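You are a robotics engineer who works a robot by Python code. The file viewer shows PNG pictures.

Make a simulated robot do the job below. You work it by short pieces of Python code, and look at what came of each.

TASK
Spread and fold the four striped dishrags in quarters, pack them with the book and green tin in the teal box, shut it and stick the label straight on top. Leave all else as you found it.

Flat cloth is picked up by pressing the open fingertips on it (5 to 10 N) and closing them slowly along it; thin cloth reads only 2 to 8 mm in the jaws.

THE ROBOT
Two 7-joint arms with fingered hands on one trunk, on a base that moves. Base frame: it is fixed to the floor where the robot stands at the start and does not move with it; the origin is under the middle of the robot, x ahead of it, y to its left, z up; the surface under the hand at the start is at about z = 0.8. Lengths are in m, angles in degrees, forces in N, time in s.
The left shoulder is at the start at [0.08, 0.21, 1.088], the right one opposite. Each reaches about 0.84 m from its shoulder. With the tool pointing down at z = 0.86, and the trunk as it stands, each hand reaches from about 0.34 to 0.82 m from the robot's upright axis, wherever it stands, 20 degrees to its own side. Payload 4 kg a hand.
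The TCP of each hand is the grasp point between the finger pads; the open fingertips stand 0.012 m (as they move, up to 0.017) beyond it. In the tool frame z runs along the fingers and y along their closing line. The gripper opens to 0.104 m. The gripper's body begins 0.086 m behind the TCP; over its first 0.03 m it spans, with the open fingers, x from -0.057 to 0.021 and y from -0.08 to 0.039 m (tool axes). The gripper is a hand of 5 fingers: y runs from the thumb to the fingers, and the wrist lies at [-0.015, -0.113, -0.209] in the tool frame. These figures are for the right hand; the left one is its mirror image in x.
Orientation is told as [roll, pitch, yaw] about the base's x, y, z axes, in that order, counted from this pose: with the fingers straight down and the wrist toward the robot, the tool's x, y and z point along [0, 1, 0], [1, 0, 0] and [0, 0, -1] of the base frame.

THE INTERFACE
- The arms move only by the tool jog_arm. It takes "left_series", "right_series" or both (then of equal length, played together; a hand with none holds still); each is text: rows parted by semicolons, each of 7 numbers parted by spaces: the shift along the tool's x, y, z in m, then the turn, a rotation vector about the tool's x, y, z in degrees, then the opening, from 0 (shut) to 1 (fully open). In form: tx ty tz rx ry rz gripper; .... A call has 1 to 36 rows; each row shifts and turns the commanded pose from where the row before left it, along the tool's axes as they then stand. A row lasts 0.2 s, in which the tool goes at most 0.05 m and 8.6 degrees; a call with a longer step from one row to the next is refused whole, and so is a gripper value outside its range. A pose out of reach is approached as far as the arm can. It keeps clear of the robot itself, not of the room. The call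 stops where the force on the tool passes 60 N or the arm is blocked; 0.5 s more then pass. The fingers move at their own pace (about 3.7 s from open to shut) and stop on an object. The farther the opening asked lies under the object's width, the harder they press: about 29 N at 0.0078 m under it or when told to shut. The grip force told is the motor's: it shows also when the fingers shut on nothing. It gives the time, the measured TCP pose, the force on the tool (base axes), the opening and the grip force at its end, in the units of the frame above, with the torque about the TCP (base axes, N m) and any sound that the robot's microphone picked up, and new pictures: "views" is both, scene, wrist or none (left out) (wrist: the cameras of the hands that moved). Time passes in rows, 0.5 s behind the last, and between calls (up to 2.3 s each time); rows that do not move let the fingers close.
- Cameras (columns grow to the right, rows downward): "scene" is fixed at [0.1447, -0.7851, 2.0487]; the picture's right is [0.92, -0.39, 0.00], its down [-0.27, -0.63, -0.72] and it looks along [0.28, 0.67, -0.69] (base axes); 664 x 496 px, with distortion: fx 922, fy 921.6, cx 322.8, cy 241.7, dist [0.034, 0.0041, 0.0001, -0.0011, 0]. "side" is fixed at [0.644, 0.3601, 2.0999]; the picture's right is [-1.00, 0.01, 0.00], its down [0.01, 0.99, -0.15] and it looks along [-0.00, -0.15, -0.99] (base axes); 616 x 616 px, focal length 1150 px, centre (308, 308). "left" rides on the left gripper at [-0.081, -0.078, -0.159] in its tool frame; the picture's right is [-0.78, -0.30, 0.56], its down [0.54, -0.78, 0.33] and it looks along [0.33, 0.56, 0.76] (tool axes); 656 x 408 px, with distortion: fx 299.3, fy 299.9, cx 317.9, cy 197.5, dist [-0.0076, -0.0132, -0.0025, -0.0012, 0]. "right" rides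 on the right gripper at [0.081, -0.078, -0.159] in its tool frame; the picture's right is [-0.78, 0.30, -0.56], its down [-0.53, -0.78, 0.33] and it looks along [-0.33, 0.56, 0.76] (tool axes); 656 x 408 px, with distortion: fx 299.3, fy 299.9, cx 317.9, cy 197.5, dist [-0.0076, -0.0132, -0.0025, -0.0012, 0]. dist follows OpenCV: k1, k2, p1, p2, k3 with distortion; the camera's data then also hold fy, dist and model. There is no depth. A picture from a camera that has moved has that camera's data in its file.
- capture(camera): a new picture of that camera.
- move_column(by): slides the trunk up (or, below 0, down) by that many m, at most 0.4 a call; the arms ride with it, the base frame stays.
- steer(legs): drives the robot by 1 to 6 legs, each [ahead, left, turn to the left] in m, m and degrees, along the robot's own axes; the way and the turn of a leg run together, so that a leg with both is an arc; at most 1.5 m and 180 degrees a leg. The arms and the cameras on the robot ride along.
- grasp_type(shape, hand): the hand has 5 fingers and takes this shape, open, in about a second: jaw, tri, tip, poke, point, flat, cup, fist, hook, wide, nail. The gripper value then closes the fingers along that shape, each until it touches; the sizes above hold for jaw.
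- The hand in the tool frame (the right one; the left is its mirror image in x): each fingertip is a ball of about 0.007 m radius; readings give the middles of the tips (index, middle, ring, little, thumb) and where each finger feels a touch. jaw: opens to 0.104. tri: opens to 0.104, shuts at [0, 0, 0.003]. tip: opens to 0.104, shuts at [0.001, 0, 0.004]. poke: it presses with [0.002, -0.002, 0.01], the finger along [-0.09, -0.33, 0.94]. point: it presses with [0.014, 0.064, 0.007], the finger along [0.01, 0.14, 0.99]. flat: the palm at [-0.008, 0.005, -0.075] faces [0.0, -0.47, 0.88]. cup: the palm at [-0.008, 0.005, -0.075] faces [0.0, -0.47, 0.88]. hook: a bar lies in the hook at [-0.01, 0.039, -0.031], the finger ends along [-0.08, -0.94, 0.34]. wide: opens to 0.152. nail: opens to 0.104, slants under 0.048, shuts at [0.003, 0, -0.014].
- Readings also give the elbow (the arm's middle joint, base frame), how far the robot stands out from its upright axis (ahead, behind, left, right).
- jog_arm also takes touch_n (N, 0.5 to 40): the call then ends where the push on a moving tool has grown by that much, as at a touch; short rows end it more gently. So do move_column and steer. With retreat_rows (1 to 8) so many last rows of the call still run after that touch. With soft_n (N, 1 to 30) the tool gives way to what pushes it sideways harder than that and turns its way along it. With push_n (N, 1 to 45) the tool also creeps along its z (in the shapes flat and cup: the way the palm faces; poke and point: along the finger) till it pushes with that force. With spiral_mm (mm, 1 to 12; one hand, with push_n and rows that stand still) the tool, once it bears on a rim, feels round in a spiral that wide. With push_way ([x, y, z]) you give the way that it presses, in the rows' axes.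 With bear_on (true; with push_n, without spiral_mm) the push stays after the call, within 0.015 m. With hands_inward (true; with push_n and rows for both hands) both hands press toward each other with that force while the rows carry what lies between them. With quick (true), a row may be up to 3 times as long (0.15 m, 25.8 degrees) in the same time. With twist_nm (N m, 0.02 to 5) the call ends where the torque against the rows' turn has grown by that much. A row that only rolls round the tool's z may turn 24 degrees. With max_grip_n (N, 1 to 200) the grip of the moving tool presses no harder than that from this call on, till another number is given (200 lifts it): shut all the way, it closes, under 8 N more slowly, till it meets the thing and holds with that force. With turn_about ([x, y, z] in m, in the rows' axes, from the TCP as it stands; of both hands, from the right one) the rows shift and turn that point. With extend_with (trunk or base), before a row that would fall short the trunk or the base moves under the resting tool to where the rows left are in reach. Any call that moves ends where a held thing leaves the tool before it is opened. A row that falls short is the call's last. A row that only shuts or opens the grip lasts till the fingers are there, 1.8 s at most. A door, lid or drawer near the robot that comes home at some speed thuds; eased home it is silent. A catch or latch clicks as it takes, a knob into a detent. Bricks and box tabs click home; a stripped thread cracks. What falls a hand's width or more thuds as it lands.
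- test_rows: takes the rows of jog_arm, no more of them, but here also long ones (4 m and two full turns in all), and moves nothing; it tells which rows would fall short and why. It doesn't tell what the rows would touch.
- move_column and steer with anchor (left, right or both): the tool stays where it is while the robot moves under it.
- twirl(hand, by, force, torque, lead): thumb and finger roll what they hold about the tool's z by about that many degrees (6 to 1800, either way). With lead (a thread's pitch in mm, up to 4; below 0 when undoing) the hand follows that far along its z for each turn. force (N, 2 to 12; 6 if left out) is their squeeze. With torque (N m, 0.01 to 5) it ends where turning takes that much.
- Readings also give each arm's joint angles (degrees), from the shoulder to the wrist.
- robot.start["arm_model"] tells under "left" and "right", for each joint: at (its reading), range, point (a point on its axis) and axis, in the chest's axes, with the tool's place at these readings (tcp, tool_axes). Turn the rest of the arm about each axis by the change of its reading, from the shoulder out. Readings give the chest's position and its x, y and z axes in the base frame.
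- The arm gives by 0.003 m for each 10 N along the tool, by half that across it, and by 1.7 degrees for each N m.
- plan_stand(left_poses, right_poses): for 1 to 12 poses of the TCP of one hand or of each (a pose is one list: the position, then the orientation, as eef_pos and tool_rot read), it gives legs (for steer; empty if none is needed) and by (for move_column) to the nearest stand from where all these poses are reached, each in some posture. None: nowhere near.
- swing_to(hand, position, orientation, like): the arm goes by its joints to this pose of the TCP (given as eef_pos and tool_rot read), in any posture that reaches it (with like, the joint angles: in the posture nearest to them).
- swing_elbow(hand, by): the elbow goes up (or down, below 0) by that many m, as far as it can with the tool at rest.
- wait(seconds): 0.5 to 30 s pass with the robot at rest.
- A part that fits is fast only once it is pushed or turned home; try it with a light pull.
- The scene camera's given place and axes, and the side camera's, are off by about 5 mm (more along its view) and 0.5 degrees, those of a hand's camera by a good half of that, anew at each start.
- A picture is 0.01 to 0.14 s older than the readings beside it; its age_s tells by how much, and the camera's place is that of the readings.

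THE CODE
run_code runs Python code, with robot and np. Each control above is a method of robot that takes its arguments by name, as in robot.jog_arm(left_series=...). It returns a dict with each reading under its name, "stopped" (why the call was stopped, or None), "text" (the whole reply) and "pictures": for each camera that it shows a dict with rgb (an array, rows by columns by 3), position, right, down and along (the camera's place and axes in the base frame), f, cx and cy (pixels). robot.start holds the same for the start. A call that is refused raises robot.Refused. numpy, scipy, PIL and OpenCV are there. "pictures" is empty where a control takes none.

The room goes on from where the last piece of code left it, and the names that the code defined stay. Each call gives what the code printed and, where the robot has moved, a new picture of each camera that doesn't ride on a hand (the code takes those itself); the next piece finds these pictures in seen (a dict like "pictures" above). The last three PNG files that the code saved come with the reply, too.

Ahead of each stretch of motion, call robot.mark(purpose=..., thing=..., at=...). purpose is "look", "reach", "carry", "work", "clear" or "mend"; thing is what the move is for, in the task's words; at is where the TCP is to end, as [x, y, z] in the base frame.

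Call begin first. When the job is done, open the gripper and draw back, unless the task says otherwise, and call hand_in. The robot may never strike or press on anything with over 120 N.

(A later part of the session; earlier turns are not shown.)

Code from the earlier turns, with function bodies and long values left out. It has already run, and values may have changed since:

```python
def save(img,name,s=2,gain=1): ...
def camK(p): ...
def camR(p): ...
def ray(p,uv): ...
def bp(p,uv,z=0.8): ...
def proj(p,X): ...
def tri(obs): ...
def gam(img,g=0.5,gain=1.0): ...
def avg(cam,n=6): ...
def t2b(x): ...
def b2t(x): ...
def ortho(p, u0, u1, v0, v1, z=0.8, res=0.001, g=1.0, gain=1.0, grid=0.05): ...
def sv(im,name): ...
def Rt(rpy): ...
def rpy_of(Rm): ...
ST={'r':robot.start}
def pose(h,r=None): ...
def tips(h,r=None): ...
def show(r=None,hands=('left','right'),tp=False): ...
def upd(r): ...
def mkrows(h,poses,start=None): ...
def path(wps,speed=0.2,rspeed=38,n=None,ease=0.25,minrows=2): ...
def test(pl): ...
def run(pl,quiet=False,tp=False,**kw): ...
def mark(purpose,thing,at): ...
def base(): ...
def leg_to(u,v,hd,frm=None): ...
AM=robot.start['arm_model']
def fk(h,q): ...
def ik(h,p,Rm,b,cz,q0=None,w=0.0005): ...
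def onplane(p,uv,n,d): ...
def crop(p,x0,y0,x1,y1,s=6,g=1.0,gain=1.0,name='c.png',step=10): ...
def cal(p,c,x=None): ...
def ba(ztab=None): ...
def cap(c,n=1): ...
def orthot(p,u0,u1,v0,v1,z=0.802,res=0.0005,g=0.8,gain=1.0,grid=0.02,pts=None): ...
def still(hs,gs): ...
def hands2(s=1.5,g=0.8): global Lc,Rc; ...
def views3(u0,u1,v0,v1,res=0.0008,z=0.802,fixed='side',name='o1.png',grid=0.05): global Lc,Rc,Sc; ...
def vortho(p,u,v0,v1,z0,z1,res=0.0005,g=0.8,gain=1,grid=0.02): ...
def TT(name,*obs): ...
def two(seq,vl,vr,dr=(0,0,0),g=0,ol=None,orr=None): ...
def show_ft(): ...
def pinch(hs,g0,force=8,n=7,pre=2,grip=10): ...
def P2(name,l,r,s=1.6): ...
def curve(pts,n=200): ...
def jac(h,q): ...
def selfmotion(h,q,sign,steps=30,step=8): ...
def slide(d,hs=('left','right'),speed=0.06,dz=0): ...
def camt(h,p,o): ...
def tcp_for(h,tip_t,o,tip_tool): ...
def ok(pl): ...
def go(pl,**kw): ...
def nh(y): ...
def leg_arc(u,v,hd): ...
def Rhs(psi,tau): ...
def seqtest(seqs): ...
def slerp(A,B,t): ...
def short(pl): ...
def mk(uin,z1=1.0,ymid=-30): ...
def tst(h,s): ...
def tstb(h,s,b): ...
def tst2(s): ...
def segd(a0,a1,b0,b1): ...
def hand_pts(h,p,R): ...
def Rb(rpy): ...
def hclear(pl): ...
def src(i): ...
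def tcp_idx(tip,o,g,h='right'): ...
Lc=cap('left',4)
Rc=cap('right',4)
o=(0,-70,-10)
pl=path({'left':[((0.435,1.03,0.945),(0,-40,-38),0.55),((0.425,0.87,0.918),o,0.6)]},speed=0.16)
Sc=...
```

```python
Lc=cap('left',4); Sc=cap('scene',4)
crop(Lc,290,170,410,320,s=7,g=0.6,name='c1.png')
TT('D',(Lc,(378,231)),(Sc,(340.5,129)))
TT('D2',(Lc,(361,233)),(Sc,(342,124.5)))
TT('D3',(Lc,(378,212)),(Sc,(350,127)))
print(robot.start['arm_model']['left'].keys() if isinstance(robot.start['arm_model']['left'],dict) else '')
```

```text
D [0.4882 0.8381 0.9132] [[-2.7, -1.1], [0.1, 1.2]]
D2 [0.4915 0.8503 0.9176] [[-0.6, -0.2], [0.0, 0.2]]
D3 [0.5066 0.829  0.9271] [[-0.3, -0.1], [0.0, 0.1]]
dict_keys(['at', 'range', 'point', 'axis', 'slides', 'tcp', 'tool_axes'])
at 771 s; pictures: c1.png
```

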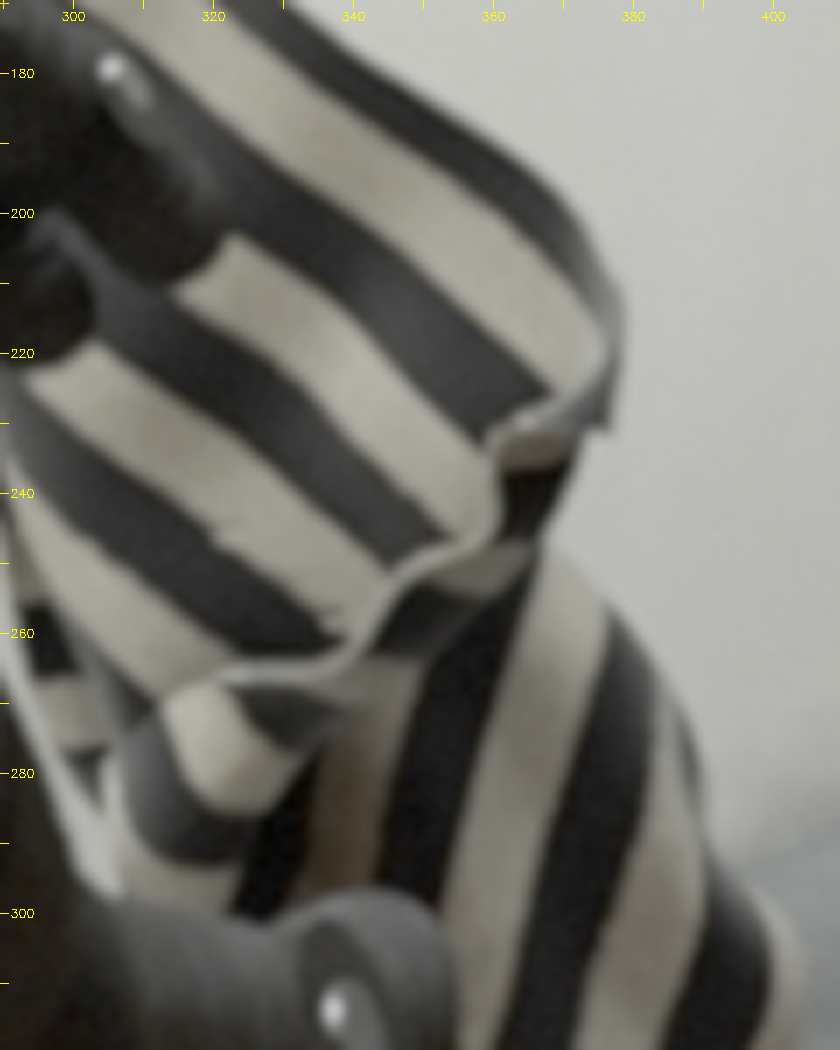

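```python
print(np.array(AM['left']['range']).tolist())
q=ST['r']['left_joint angles']
for s in (1,-1):
    for a in selfmotion('left',q,s,steps=24,step=10)[::2]: print(s,a)
og=(0,-70,-15)
for end in [(0,-5,-35),(0,-20,-40),(-20,-20,-20)]:
    print(end,tst('left',[((0.507,0.853,0.917),og),((0.47,0.92,0.95),(0,-55,-35)),((0.47,0.98,1.0),(0,-35,-40)),((0.48,1.0,1.065),end)])[:220])
```

```text
[[-107.0, 107.0], [-66.0, 124.0], [-147.0, 147.0], [2.0, 147.0], [-164.0, 164.0], [-115.0, 115.0], [-172.0, 172.0]]
1 (array([  80,  -62,  -31,   89,   98,  -75, -156]), array([0.02, 0.82, 1.1 ]))
1 (array([  90,  -67,  -24,   89,   87,  -85, -156]), array([0.07, 0.8 , 1.13]))
1 (array([ 100,  -71,  -18,   89,   76,  -96, -157]), array([0.13, 0.8 , 1.15]))
1 (array([ 111,  -73,  -10,   89,   65, -106, -161]), array([0.18, 0.81, 1.16]))
1 (array([ 121,  -74,   -3,   89,   53, -114, -166]), array([0.23, 0.84, 1.17]))
1 (array([ 131,  -74,    4,   89,   40, -121, -173]), array([0.27, 0.87, 1.17]))
1 (array([ 140,  -73,   10,   89,   27, -125, -182]), array([0.3 , 0.9 , 1.16]))
1 (array([ 148,  -71,   16,   89,   13, -128, -191]), array([0.33, 0.94, 1.15]))
1 (array([ 156,  -69,   21,   89,   -1, -129, -201]), array([0.34, 0.98, 1.14]))
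1 (array([ 163,  -66,   26,   89,  -16, -128, -211]), array([0.35, 1.02, 1.12]))
1 (array([ 172,  -62,   31,   89,  -30, -125, -221]), array([0.35, 1.06, 1.1 ]))
1 (array([ 180,  -57,   36,   89,  -43, -119, -229]), array([0.34, 1.1 , 1.08]))
-1 (array([  70,  -56,  -36,   89,  109,  -65, -159]), array([-0.02,  0.85,  1.08]))
-1 (array([  60,  -50,  -40,   89,  122,  -56, -164]), array([-0.05,  0.88,  1.05]))
-1 (array([  51,  -44,  -43,   89,  135,  -49, -171]), array([-0.07,  0.92,  1.03]))
-1 (array([  42,  -39,  -45,   89,  149,  -44, -179]), array([-0.08,  0.96,  1.  ]))
-1 (array([  34,  -34,  -45,   89,  163,  -41, -189]), array([-0.08,  1.  ,  0.99]))
-1 (array([  25,  -29,  -45,   89,  177,  -40, -198]), array([-0.07,  1.03,  0.97]))
-1 (array([  15,  -25,  -42,   89,  191,  -41, -208]), array([-0.06,  1.06,  0.96]))
-1 (array([   4,  -21,  -37,   89,  203,  -42, -216]), array([-0.05,  1.09,  0.96]))
-1 (array([ -10,  -18,  -30,   89,  213,  -45, -223]), array([-0.03,  1.11,  0.95]))
-1 (array([ -24,  -16,  -21,   89,  222,  -48, -228]), array([-0.01,  1.13,  0.95]))
-1 (array([ -39,  -15,  -11,   89,  228,  -51, -232]), array([0.  , 1.15, 0.95]))
-1 (array([ -54,  -14,    0,   89,  234,  -54, -235]), array([0.02, 1.16, 0.95]))
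(0, -5, -35) every row is in reach
(0, -20, -40) every row is in reach
(-20, -20, -20) every row is in reach
at 771 s; pictures: scene, side
```

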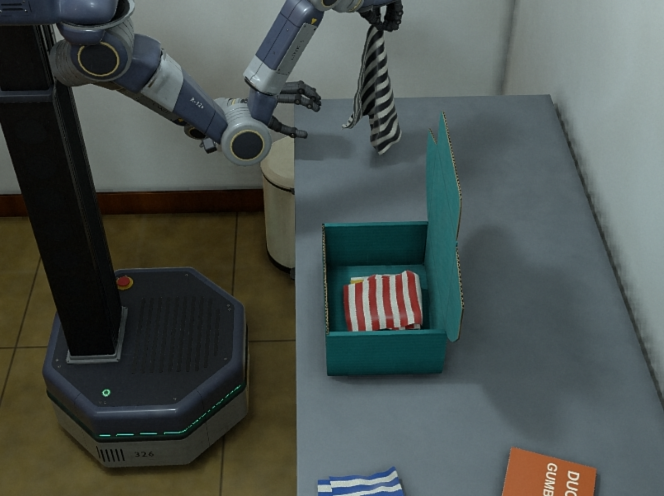

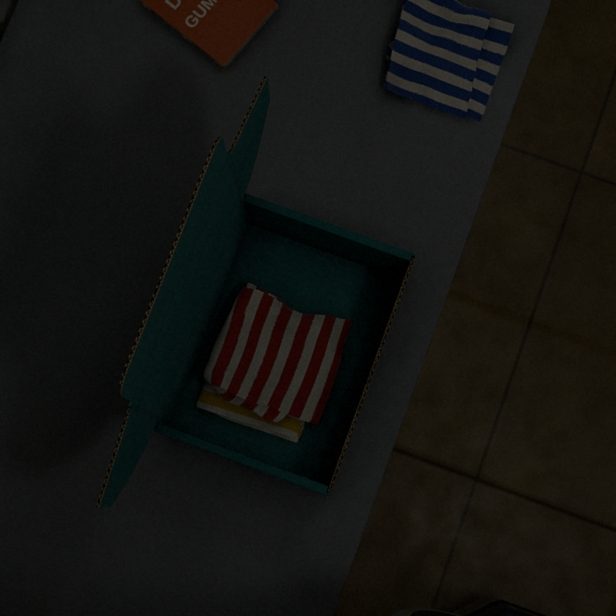

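```python
og=(0,-76,-8)
pl=path({'left':[((0.475,0.854,0.916),og,0.42),((0.507,0.851,0.918),og,0.3)]},speed=0.07)
print(short(pl))
if ok(pl):
    r=go(pl,tp=True)
    Lc=cap('left',3); Sc=cap('scene',3)
    crop(Lc,240,150,420,330,s=5,g=0.6,name='c1.png'); crop(Sc,300,70,410,160,s=9,g=0.7,name='c2.png');
```

```text
every row is in reach
t 772.9 stopped: None | base [-0.0021  0.8758] 0.9 chest z 1.2304
  left [0.5069 0.851  0.9182] [  0.7 -75.9  -8.8] F [-4.7  2.8  1.5] w 0.0325 gf 0.0 q [  91  -54  -47   71  104  -70 -165] elb [0.07 0.84 1.06]
    tips [[0.5156, 0.8442, 0.9378], [0.5179, 0.8606, 0.9401], [0.5163, 0.8773, 0.9385], [0.5072, 0.894, 0.9435], [0.5031, 0.8518, 0.8964]]
  > left joints allow a turn about the tool's z of: [220.0, -80.0]
at 773 s; pictures: scene, side, c1.png, c2.png
```

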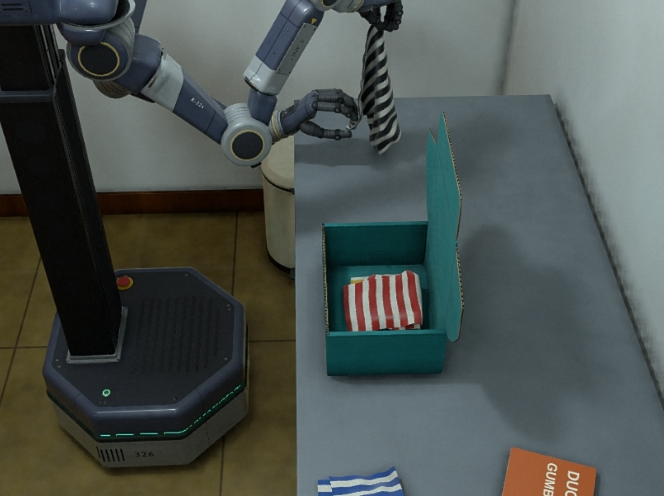

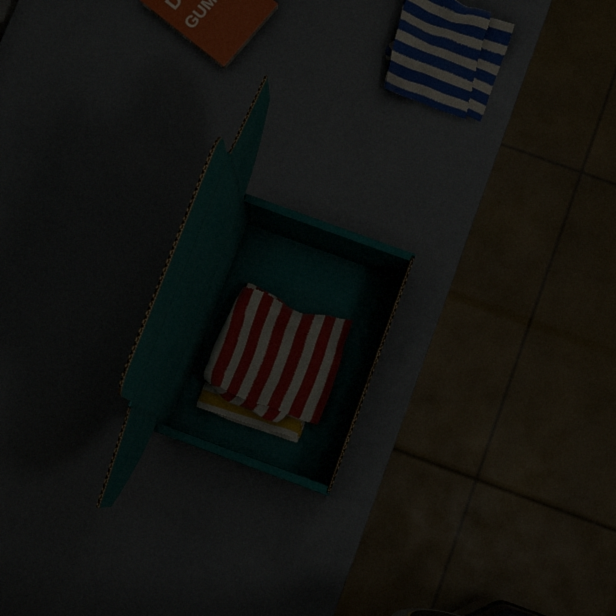

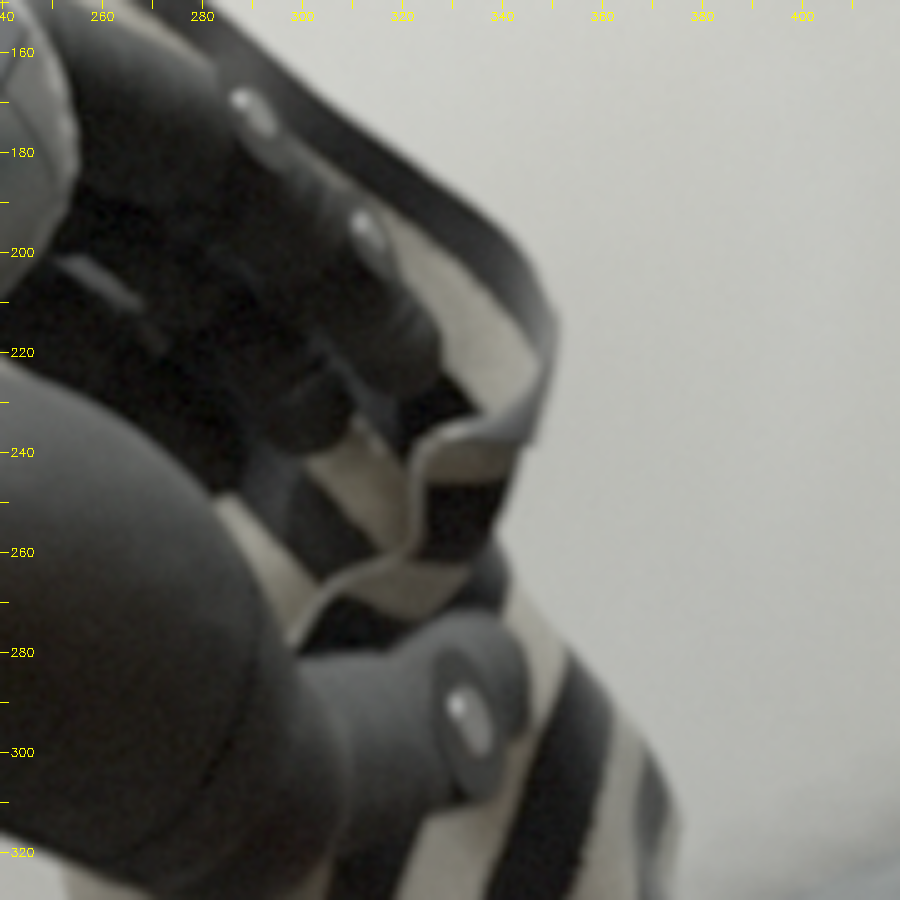

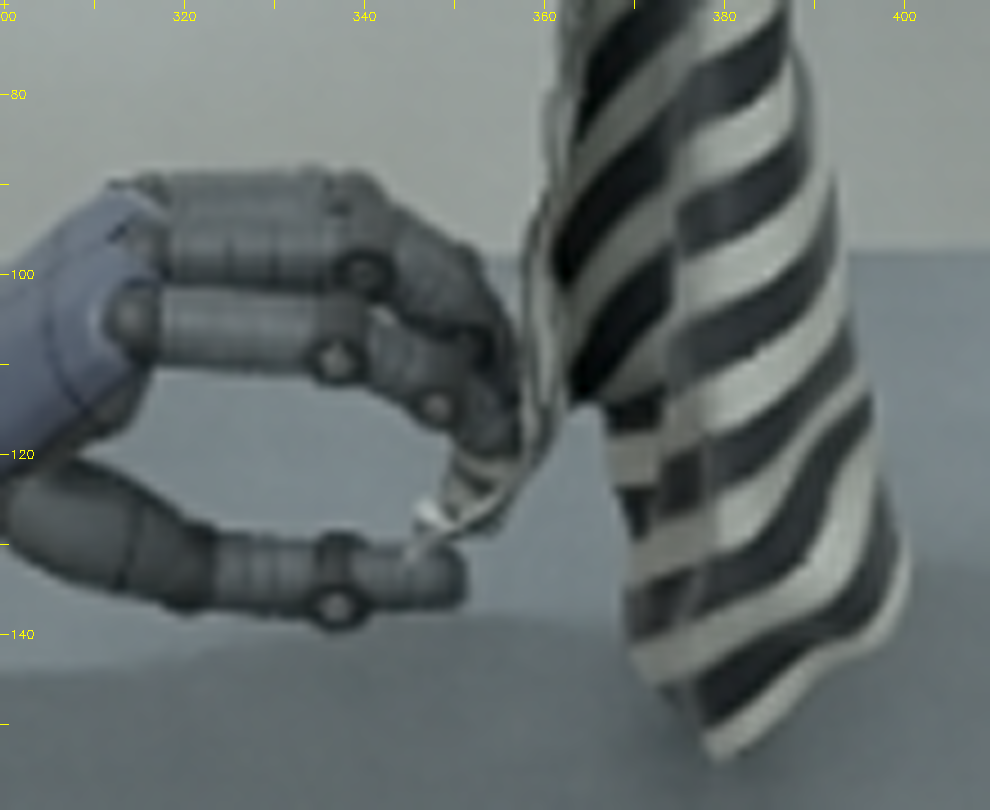

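```python
p,R_=pose('left')
R2=Rt((0,-84,-8))
gs=[0.245,0.19,0.135,0.08,0.0,0.0,0.0]
rows=[(p+np.array([0.007,0,0.010])*min(1,(k+1)/5),slerp(R_,R2,min(1,(k+1)/5)),g) for k,g in enumerate(gs)]
print(short({'left':rows}))
r=go({'left':rows},tp=True,max_grip_n=12)
Lc=cap('left',3); Sc=cap('scene',3)
crop(Lc,240,150,420,330,s=5,g=0.5,name='c1.png'); crop(Sc,300,70,410,160,s=9,g=0.7,name='c2.png');
```

```text
every row is in reach
t 775.0 stopped: None | base [-0.0021  0.8758] 0.9 chest z 1.2304
  left [0.5145 0.8509 0.9281] [ -2.  -84.   -5.9] F [-4.7  3.   1.8] w 0.0 gf 11.3 q [  96  -50  -51   63  107  -79 -169] elb [0.09 0.85 1.05]
    tips [[0.5191, 0.8428, 0.9326], [0.5216, 0.8609, 0.9307], [0.5185, 0.8789, 0.9269], [0.5089, 0.8957, 0.93], [0.5182, 0.8499, 0.9186]]
  > left_mean force: [-3.23, 4.58, 1.81]
  > right_mean force: [-0.78, 0.6, -0.46]
  > left joints allow a turn about the tool's z of: [10.0, -90.0]
at 776 s; pictures: scene, side, c1.png, c2.png
```

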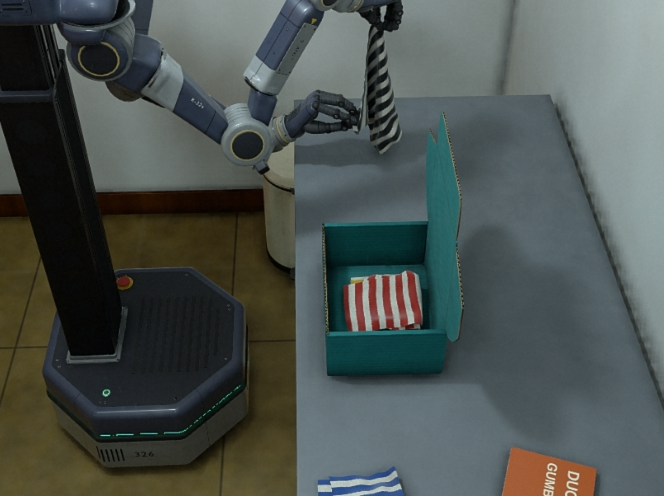

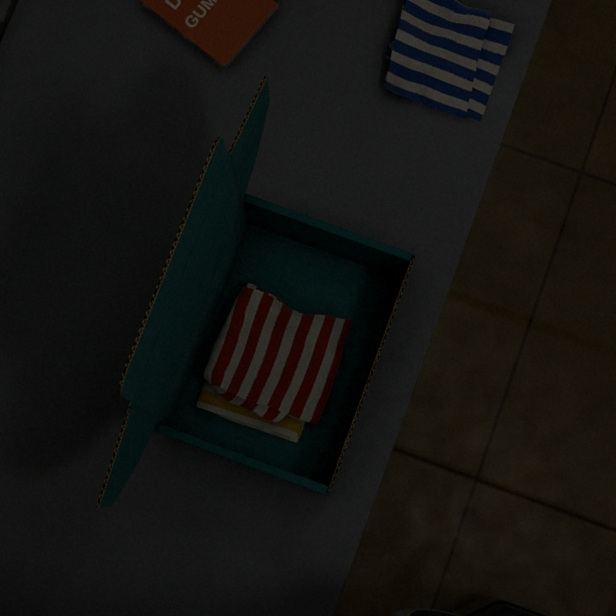

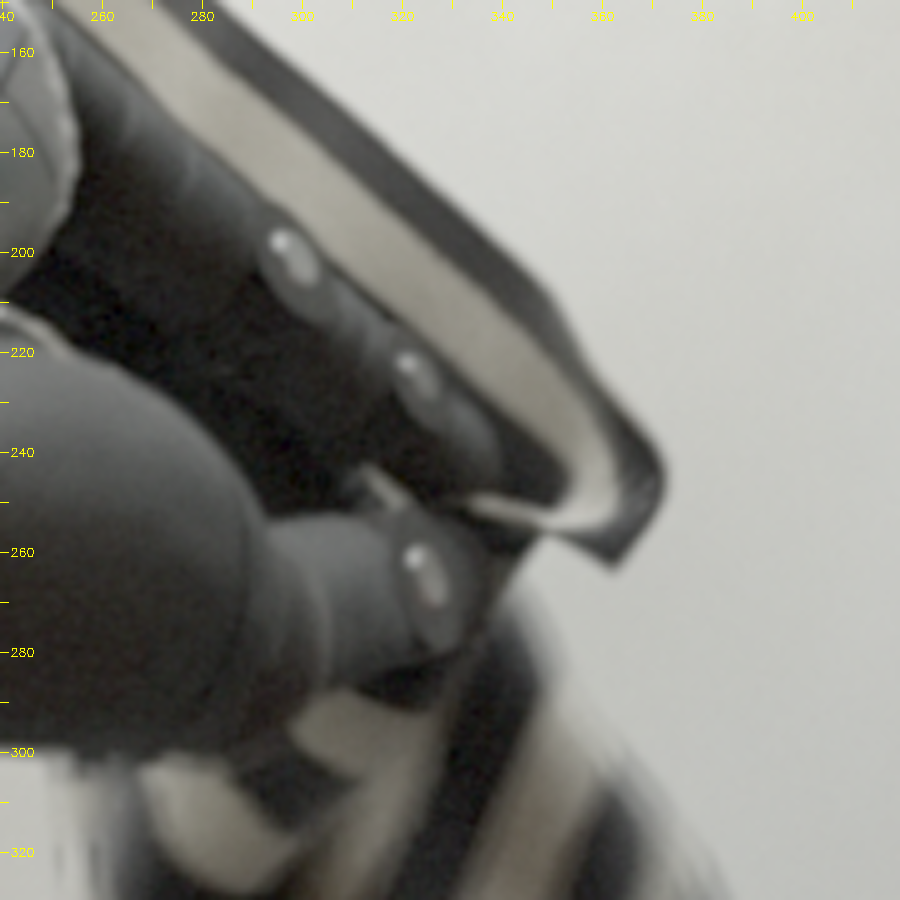

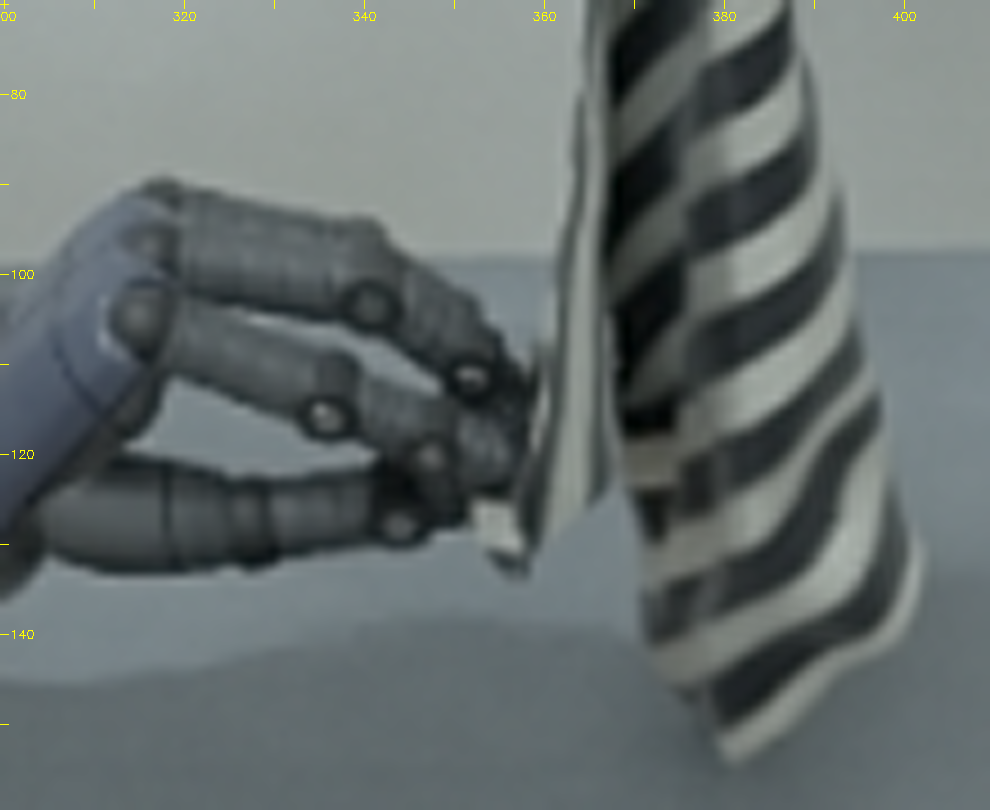

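```python
oL=(-32,-12,-8); oR=(22,-10,8)
W={'left':[((0.485,0.89,0.945),(-8,-66,-22),None),((0.46,0.955,0.99),(-20,-40,-25),None),((0.47,0.995,1.05),oL,None)],
   'right':[((0.545,0.865,1.115),(4,-18,38),None),((0.505,0.825,1.09),(12,-14,24),None),((0.47,0.80,1.058),oR,None)]}
pl=path(W,speed=0.12,rspeed=30)
print(len(pl['left']),short(pl),[round(float(np.linalg.norm(a[0]-b[0])),3) for a,b in zip(pl['left'],pl['right'])],hclear(pl))
for h,v,o_ in (('left',0.995,oL),('right',0.80,oR)):
    print(tst(h,[(a,b) for a,b,c in W[h]]+[((0.472,v,1.02),o_),((0.60,v,0.905),o_),((0.50,v,0.85),o_),((0.50,v,0.822),o_)])[:250])
```

```text
21 every row is in reach [0.205, 0.204, 0.202, 0.198, 0.194, 0.188, 0.183, 0.179, 0.174, 0.17, 0.169, 0.169, 0.17, 0.172, 0.175, 0.179, 0.183, 0.188, 0.191, 0.194, 0.195] [0.2, 0.19, 0.19, 0.19, 0.18, 0.18, 0.17, 0.17, 0.17, 0.17, 0.17, 0.17, 0.17, 0.17, 0.17, 0.18, 0.18, 0.19, 0.19, 0.19, 0.2]
every row is in reach
every row is in reach
at 777 s; pictures: scene, side
```

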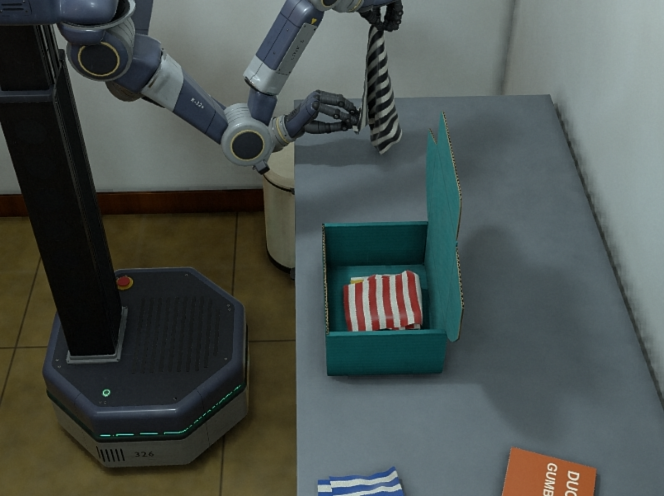

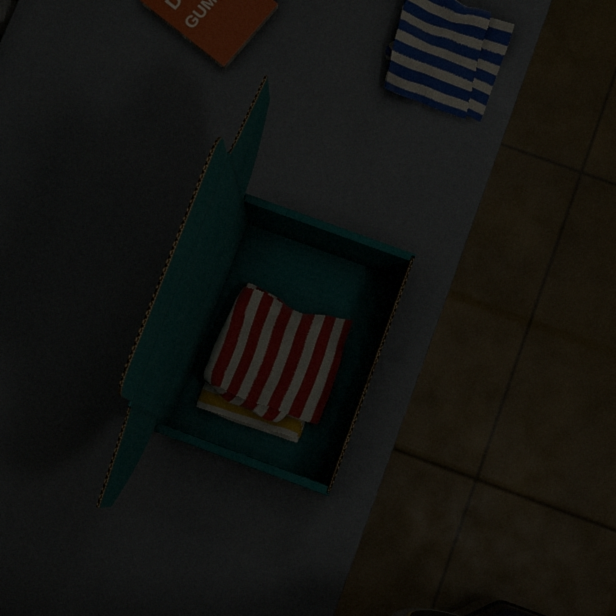

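```python
mark('mend','black dishrag, spread between the hands',(0.47,0.80,1.058))
r=go(pl,tp=True)
hands2(1.5)
Sc=cap('scene',4); crop(Sc,270,10,420,180,s=6,g=0.7,name='c2.png');
```

```text
t 782.9 stopped: None | base [-0.0021  0.8758] 0.9 chest z 1.2294
  left [0.4692 0.9962 1.0501] [-32.1 -12.3  -7.7] F [-1.6  0.6 -0.6] w 0.0 gf 12.2 q [ 59  39 -62 119  55 -72  30] elb [0.15 1.26 0.99]
    tips [[0.4719, 0.9885, 1.0512], [0.4735, 1.0021, 1.0412], [0.4745, 1.0195, 1.0349], [0.4785, 1.0385, 1.0374], [0.461, 0.9958, 1.045]]
  right [0.47   0.8023 1.0584] [ 21.5 -10.1   8.2] F [ 0.8 -0.3 -0.5] w 0.0 gf 11.8 q [   1   28   -6  122   21 -100   17] elb [0.21 0.67 0.96]
    tips [[0.4709, 0.8111, 1.0578], [0.4776, 0.7941, 1.0504], [0.4778, 0.7777, 1.05], [0.4788, 0.7598, 1.0545], [0.4703, 0.8005, 1.0548]]
  > left joints allow a turn about the tool's z of: [200.0, -130.0]
  > right joints allow a turn about the tool's z of: [30.0, -220.0]
  off goal right [-0.      0.0023  0.0004]
at 783 s; pictures: scene, side, hands.png, c2.png
```

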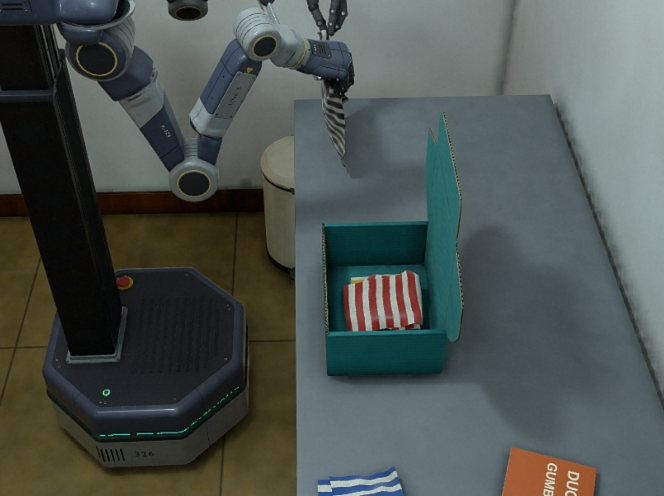

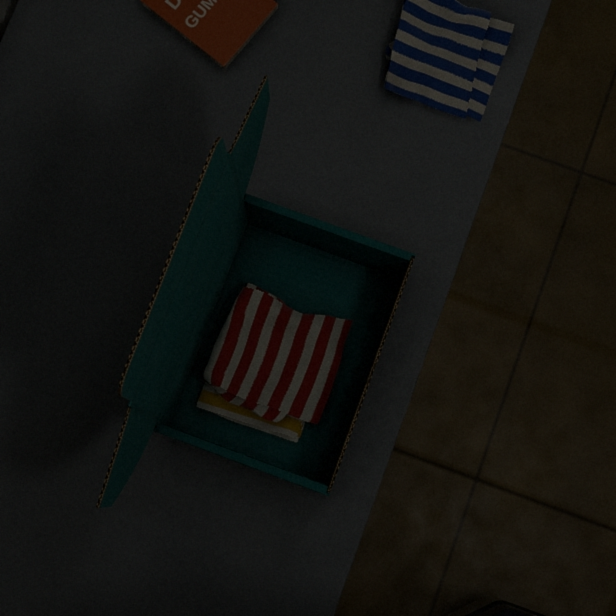

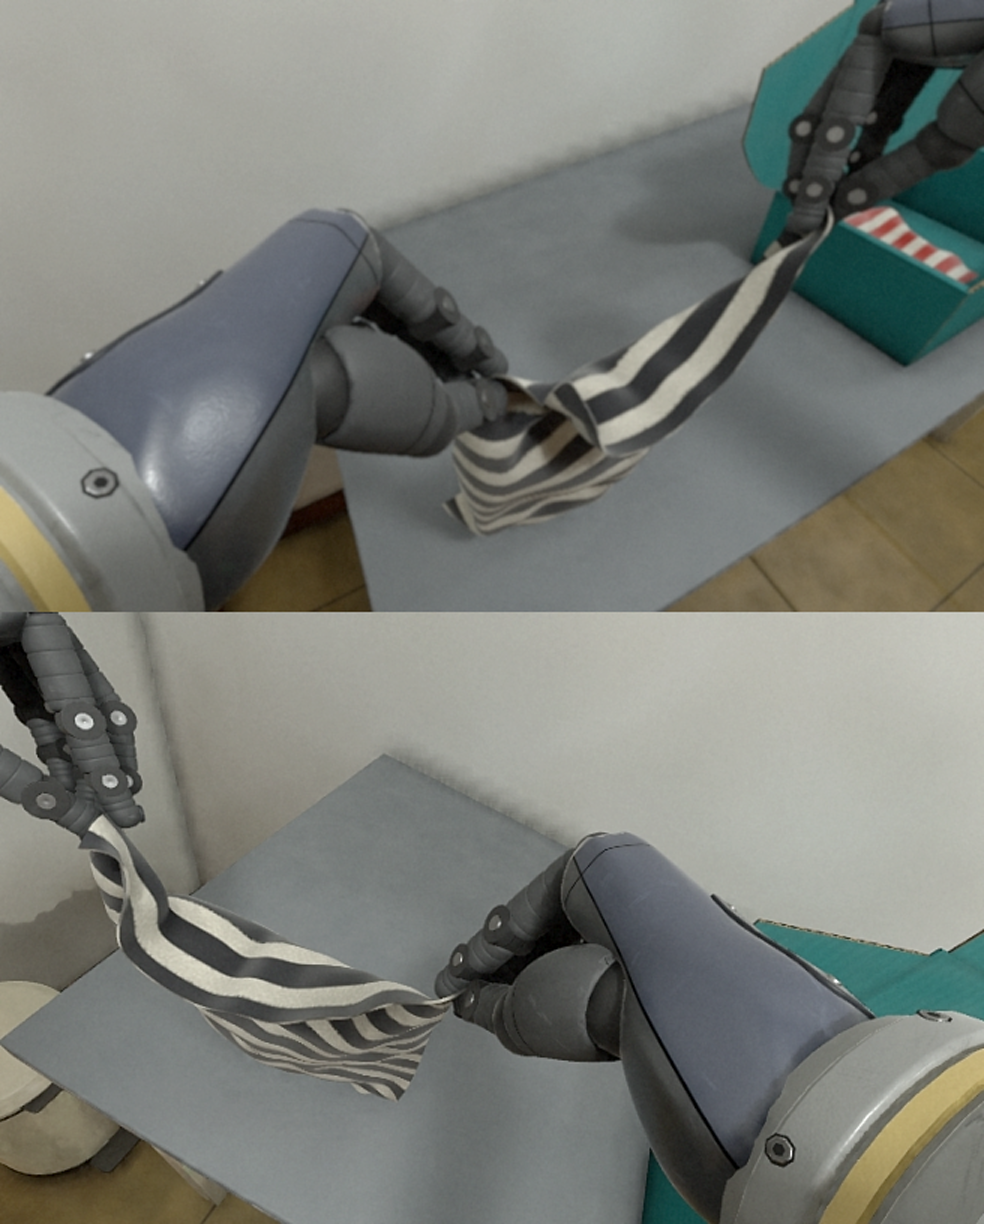

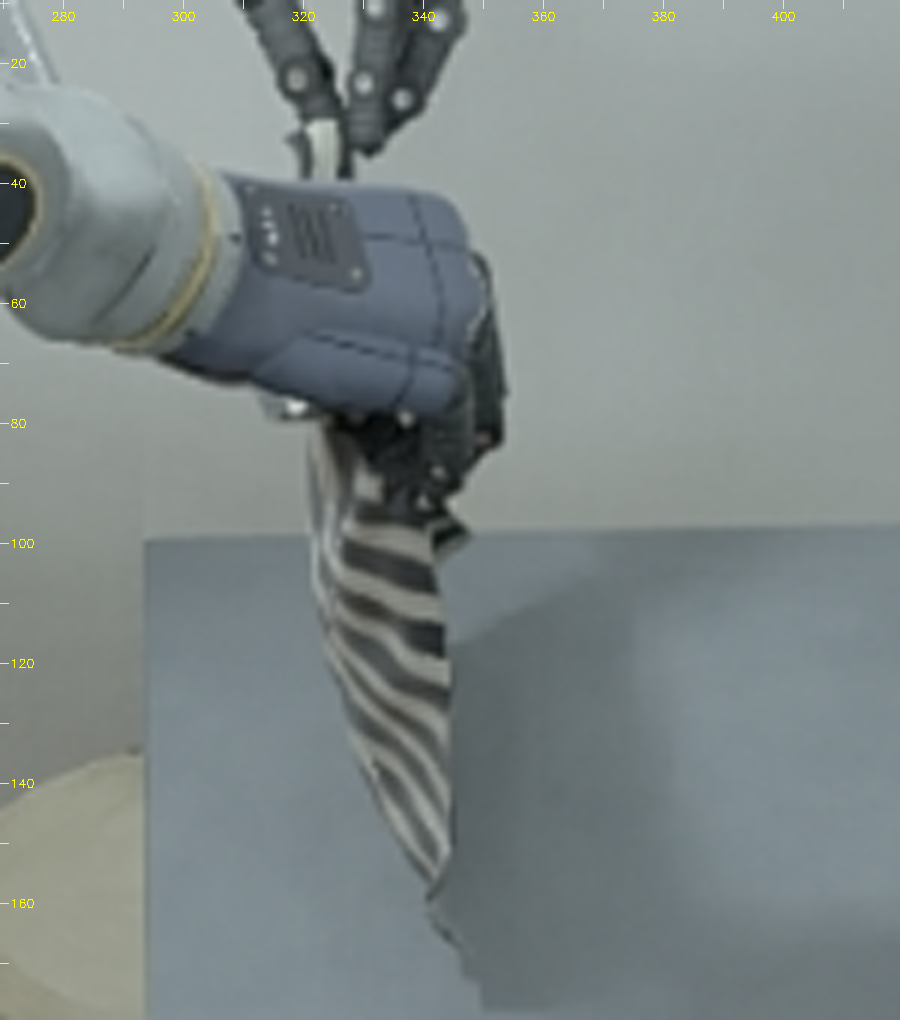

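```python
pl=path({'left':[((0.47,1.005,1.048),(-38,-12,-6),None)],'right':[((0.47,0.793,1.056),(25,-10,6),None)]},n=5)
r=go(pl,tp=True)
hands2(1.5)
Lc=cap('left',3); Rc=cap('right',3)
crop(Lc,280,220,480,380,s=5,g=0.6,name='c1.png'); crop(Rc,30,110,320,350,s=3.5,g=0.6,name='c2.png');
```

```text
t 784.4 stopped: None | base [-0.0021  0.8758] 0.9 chest z 1.2294
  left [0.4699 1.0054 1.048 ] [-38.2 -12.1  -6.1] F [-1.6  1.4  0.7] w 0.0 gf 12.0 q [ 63  35 -60 117  60 -71  26] elb [0.13 1.24 0.98]
    tips [[0.4727, 0.9978, 1.0499], [0.474, 1.0104, 1.0384], [0.4749, 1.027, 1.0304], [0.4788, 1.0462, 1.0309], [0.4616, 1.0045, 1.0431]]
  right [0.4696 0.7934 1.0562] [25.2 -9.9  5.8] F [ 0.8  0.7 -1.2] w 0.0 gf 12.2 q [  2  26  -3 122  24 -98  18] elb [0.2  0.67 0.95]
    tips [[0.4707, 0.8021, 1.0562], [0.4769, 0.7854, 1.0476], [0.4766, 0.7691, 1.0461], [0.4771, 0.7509, 1.0496], [0.4699, 0.7918, 1.0525]]
  > left joints allow a turn about the tool's z of: [190.0, -140.0]
  > right joints allow a turn about the tool's z of: [30.0, -210.0]
at 785 s; pictures: scene, side, hands.png, c1.png, c2.png
```

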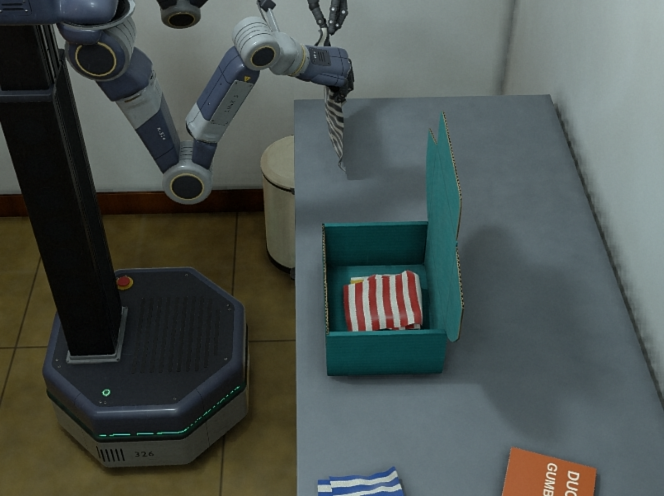

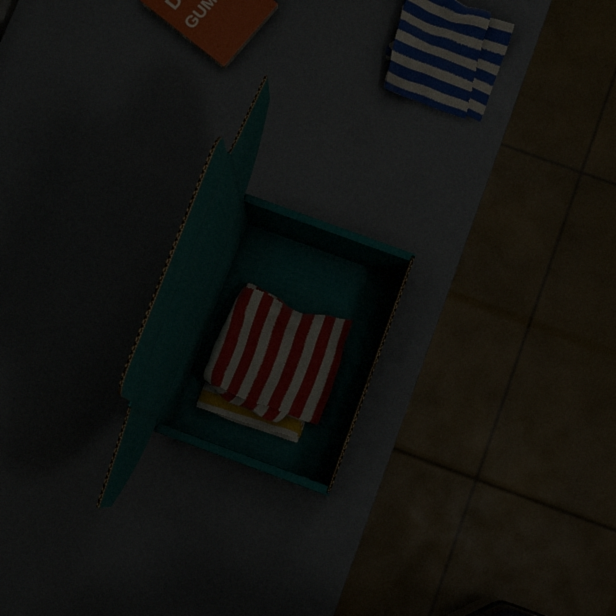

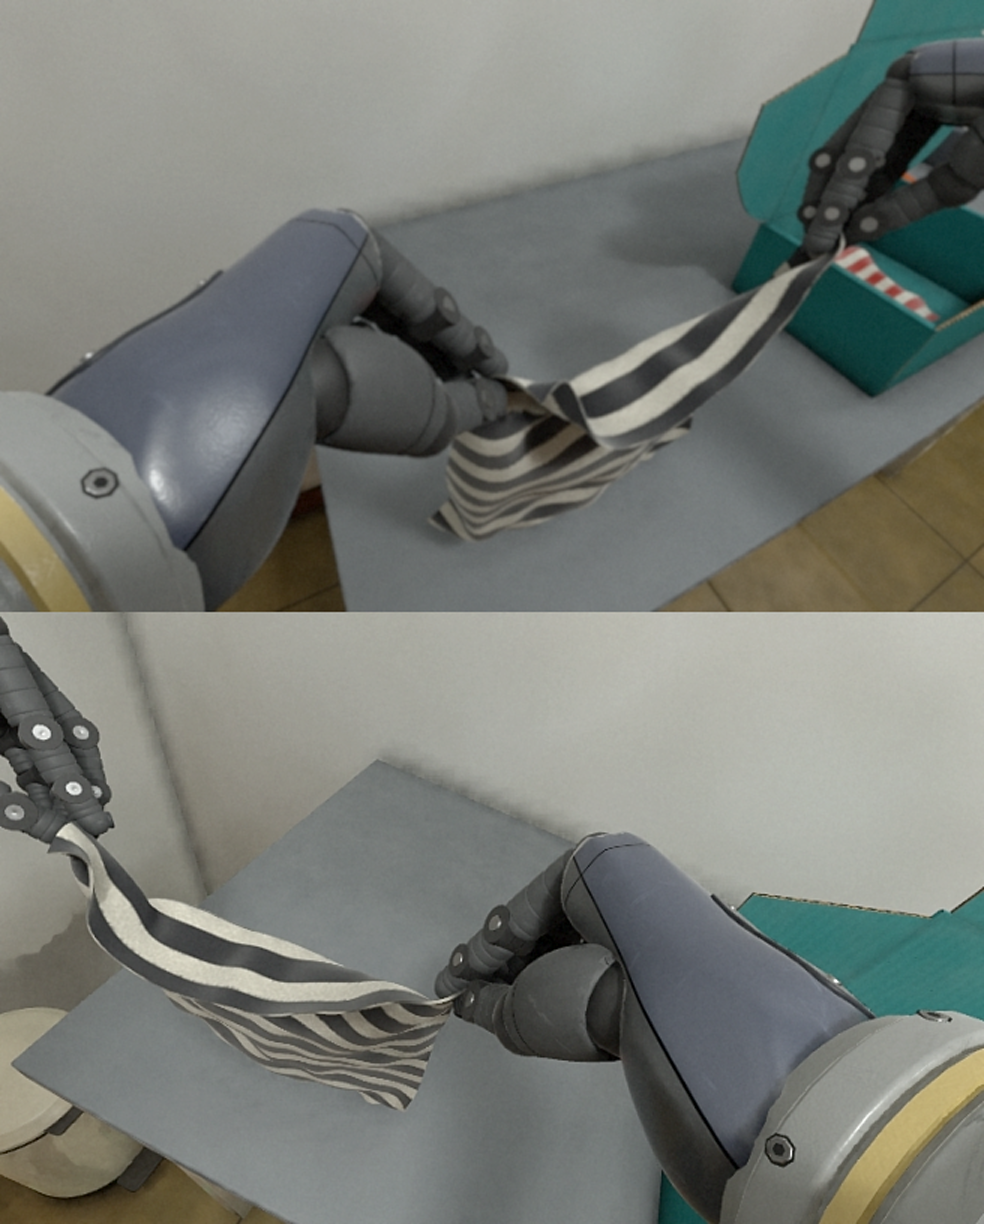

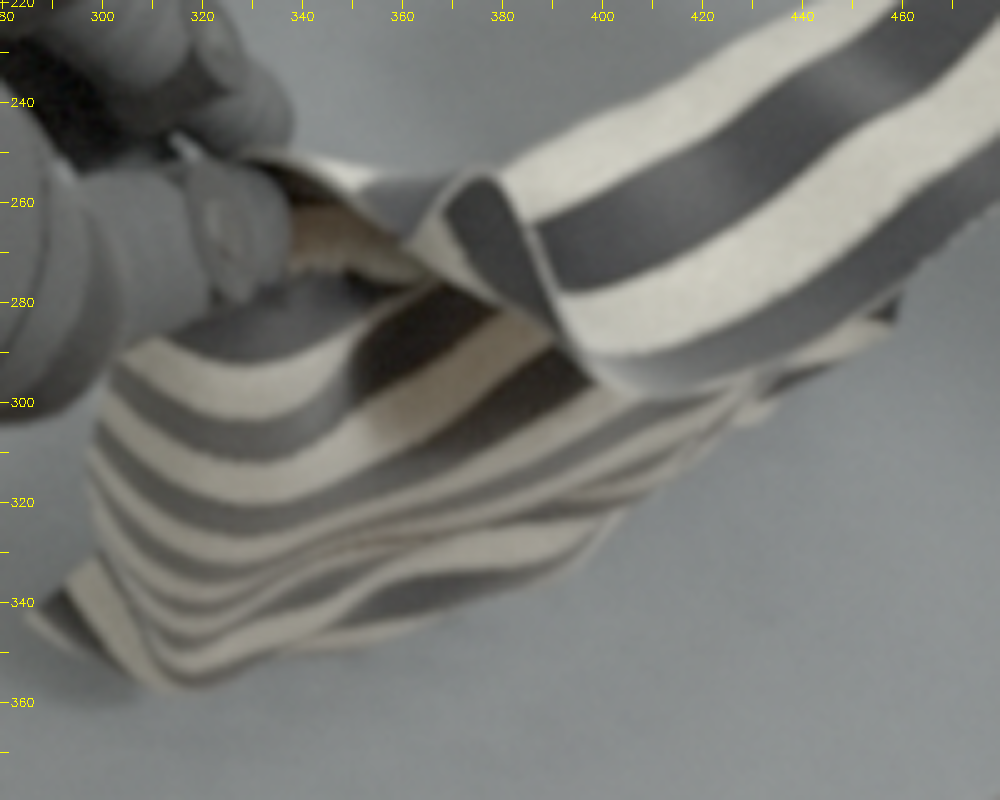

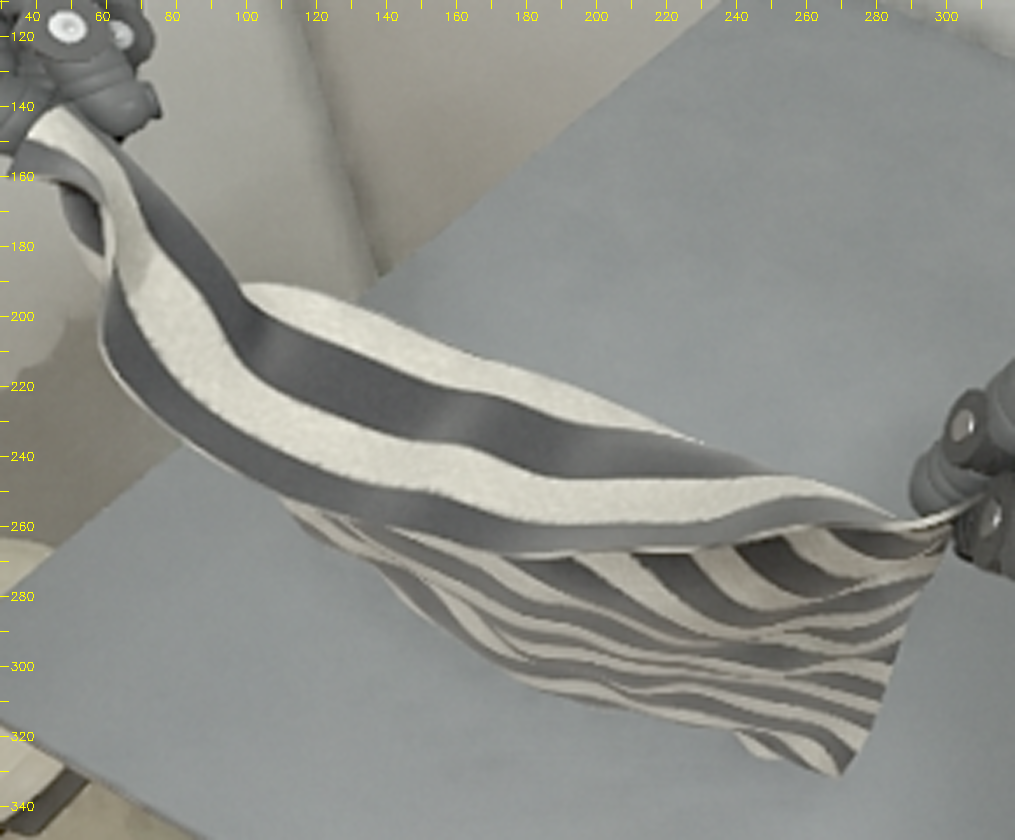

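```python
def dens(P,n=200):
    P=np.array(P,float); s=np.r_[0,np.cumsum(np.linalg.norm(np.diff(P,axis=0),axis=1))]; t=np.linspace(0,s[-1],n)
    return np.c_[np.interp(t,s,P[:,0]),np.interp(t,s,P[:,1])]
Lh=[(376,255),(386,270),(394,290),(408,299),(430,295),(455,278),(480,255),(520,210),(545,180),(562,160)]
Rh=[(33,160),(55,163),(61,180),(58,205),(75,230),(110,252),(170,267),(230,266),(262,260),(290,260),(305,254)]
def rayt(p,uv):
    a=b2t(np.array(p['position'])); b=b2t(bp(p,uv,0.5)); d=b-a; return a,d/np.linalg.norm(d)
def curve3(c1,P1,c2,P2):
    out=[];R2=[rayt(c2,uv) for uv in dens(P2)]
    for uv in P1:
        a,d=rayt(c1,uv);best=None
        for b,e in R2:
            M=np.array([[d@d,-d@e],[d@e,-e@e]]);s,t=np.linalg.solve(M,[(b-a)@d,(b-a)@e]);g=np.linalg.norm(a+s*d-b-t*e)
            if best is None or g<best[0]:best=(g,(a+s*d+b+t*e)/2)
        out.append(best)
    return out
for g,p in curve3(Lc,Lh,Rc,Rh): print(round(g,4),np.round(p,3))
TT('B',(Lc,(459,284)),(Rc,(270,331)))
Sc=cap('scene',4)
TT('B',(Sc,(349,177)),(Rc,(270,331)))
TT('C',(Sc,(349,99)),(Lc,(285,342)))
crop(Sc,300,60,400,190,s=7,g=0.7,name='c2.png');
```

```text
0.0 [0.447 0.979 1.052]
0.0002 [0.442 0.973 1.039]
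0.0004 [0.485 0.914 0.906]
0.0 [0.451 0.931 0.955]
0.0 [0.429 0.938 1.003]
0.0001 [0.432 0.914 1.005]
0.0 [0.439 0.883 1.007]
0.0 [0.416 0.918 1.092]
0.0 [0.416 0.912 1.109]
0.0003 [0.457 0.803 1.061]
B [0.4792 0.8081 0.8534] [[0.0, 0.0], [0.0, -0.0]]
B [0.5    0.8117 0.8081] [[-2.5, 1.1], [1.2, -4.6]]
C [0.5117 1.0387 0.8461] [[-1.8, 0.9], [-2.1, -3.5]]
at 785 s; pictures: c2.png
```

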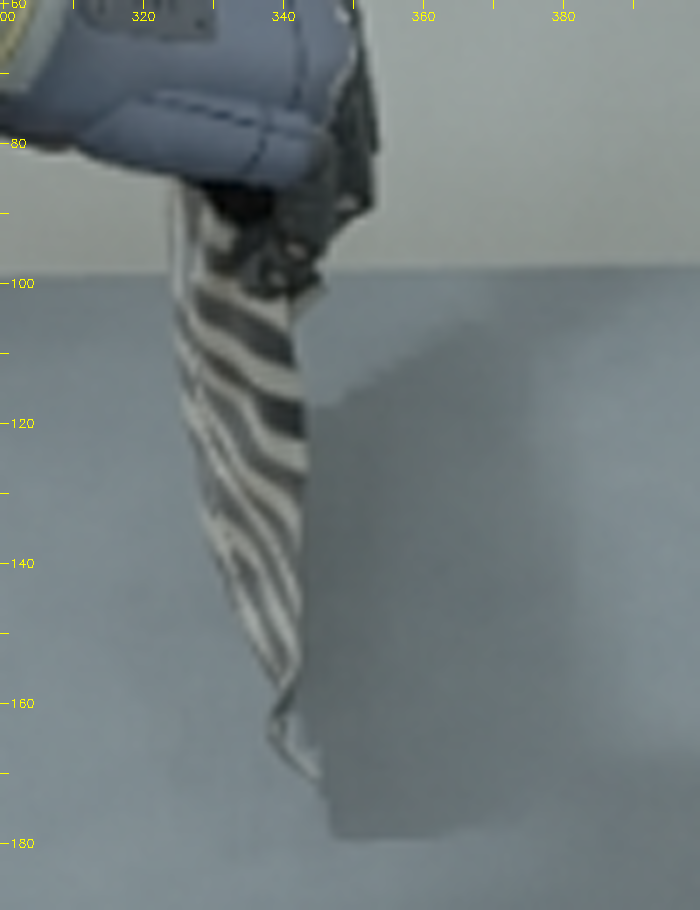

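```python
vl,vr=1.112,0.894
oL=(-66,-12,-4); oR=(25,-10,6)
seq=[(0.435,1.02),(0.47,0.985),(0.53,0.94),(0.58,0.905)]
oLe=(0,-50,-72); oRe=(0,-35,26)
for h,v,o_,oe in (('left',vl,oL,oLe),('right',vr,oR,oRe)):
    s=[((0.435,v,1.05),o_)]+[((u,v,z),o_) for u,z in seq]+[((0.52,v,0.875),slerp(Rt(o_),Rt(oe),0.6)),((0.465,v,0.84),oe),((0.475,v,0.826),oe)]
    print(tst(h,s)[:250])
print(tst('left',[((0.435,vl,1.05),oL),((0.475,vl,0.826),oLe),((0.50,1.16,0.81),(0,-60,-85)),((0.51,1.115,0.81),(0,-60,-88)),((0.51,1.11,0.92),(0,-50,-88)),((0.51,1.05,1.06),(0,-10,-90))])[:250])
```

```text
every row is in reach
every row is in reach
left hand would fall short: row 3, 4, 5 (row 3: joint 4 at its end (1 is at the shoulder); short by 0.033 m and 9.0 degrees; another posture of the arm reaches the last pose; with extend_with the robot looks for a place from which the rows are in rea
at 785 s; pictures: scene, side
```

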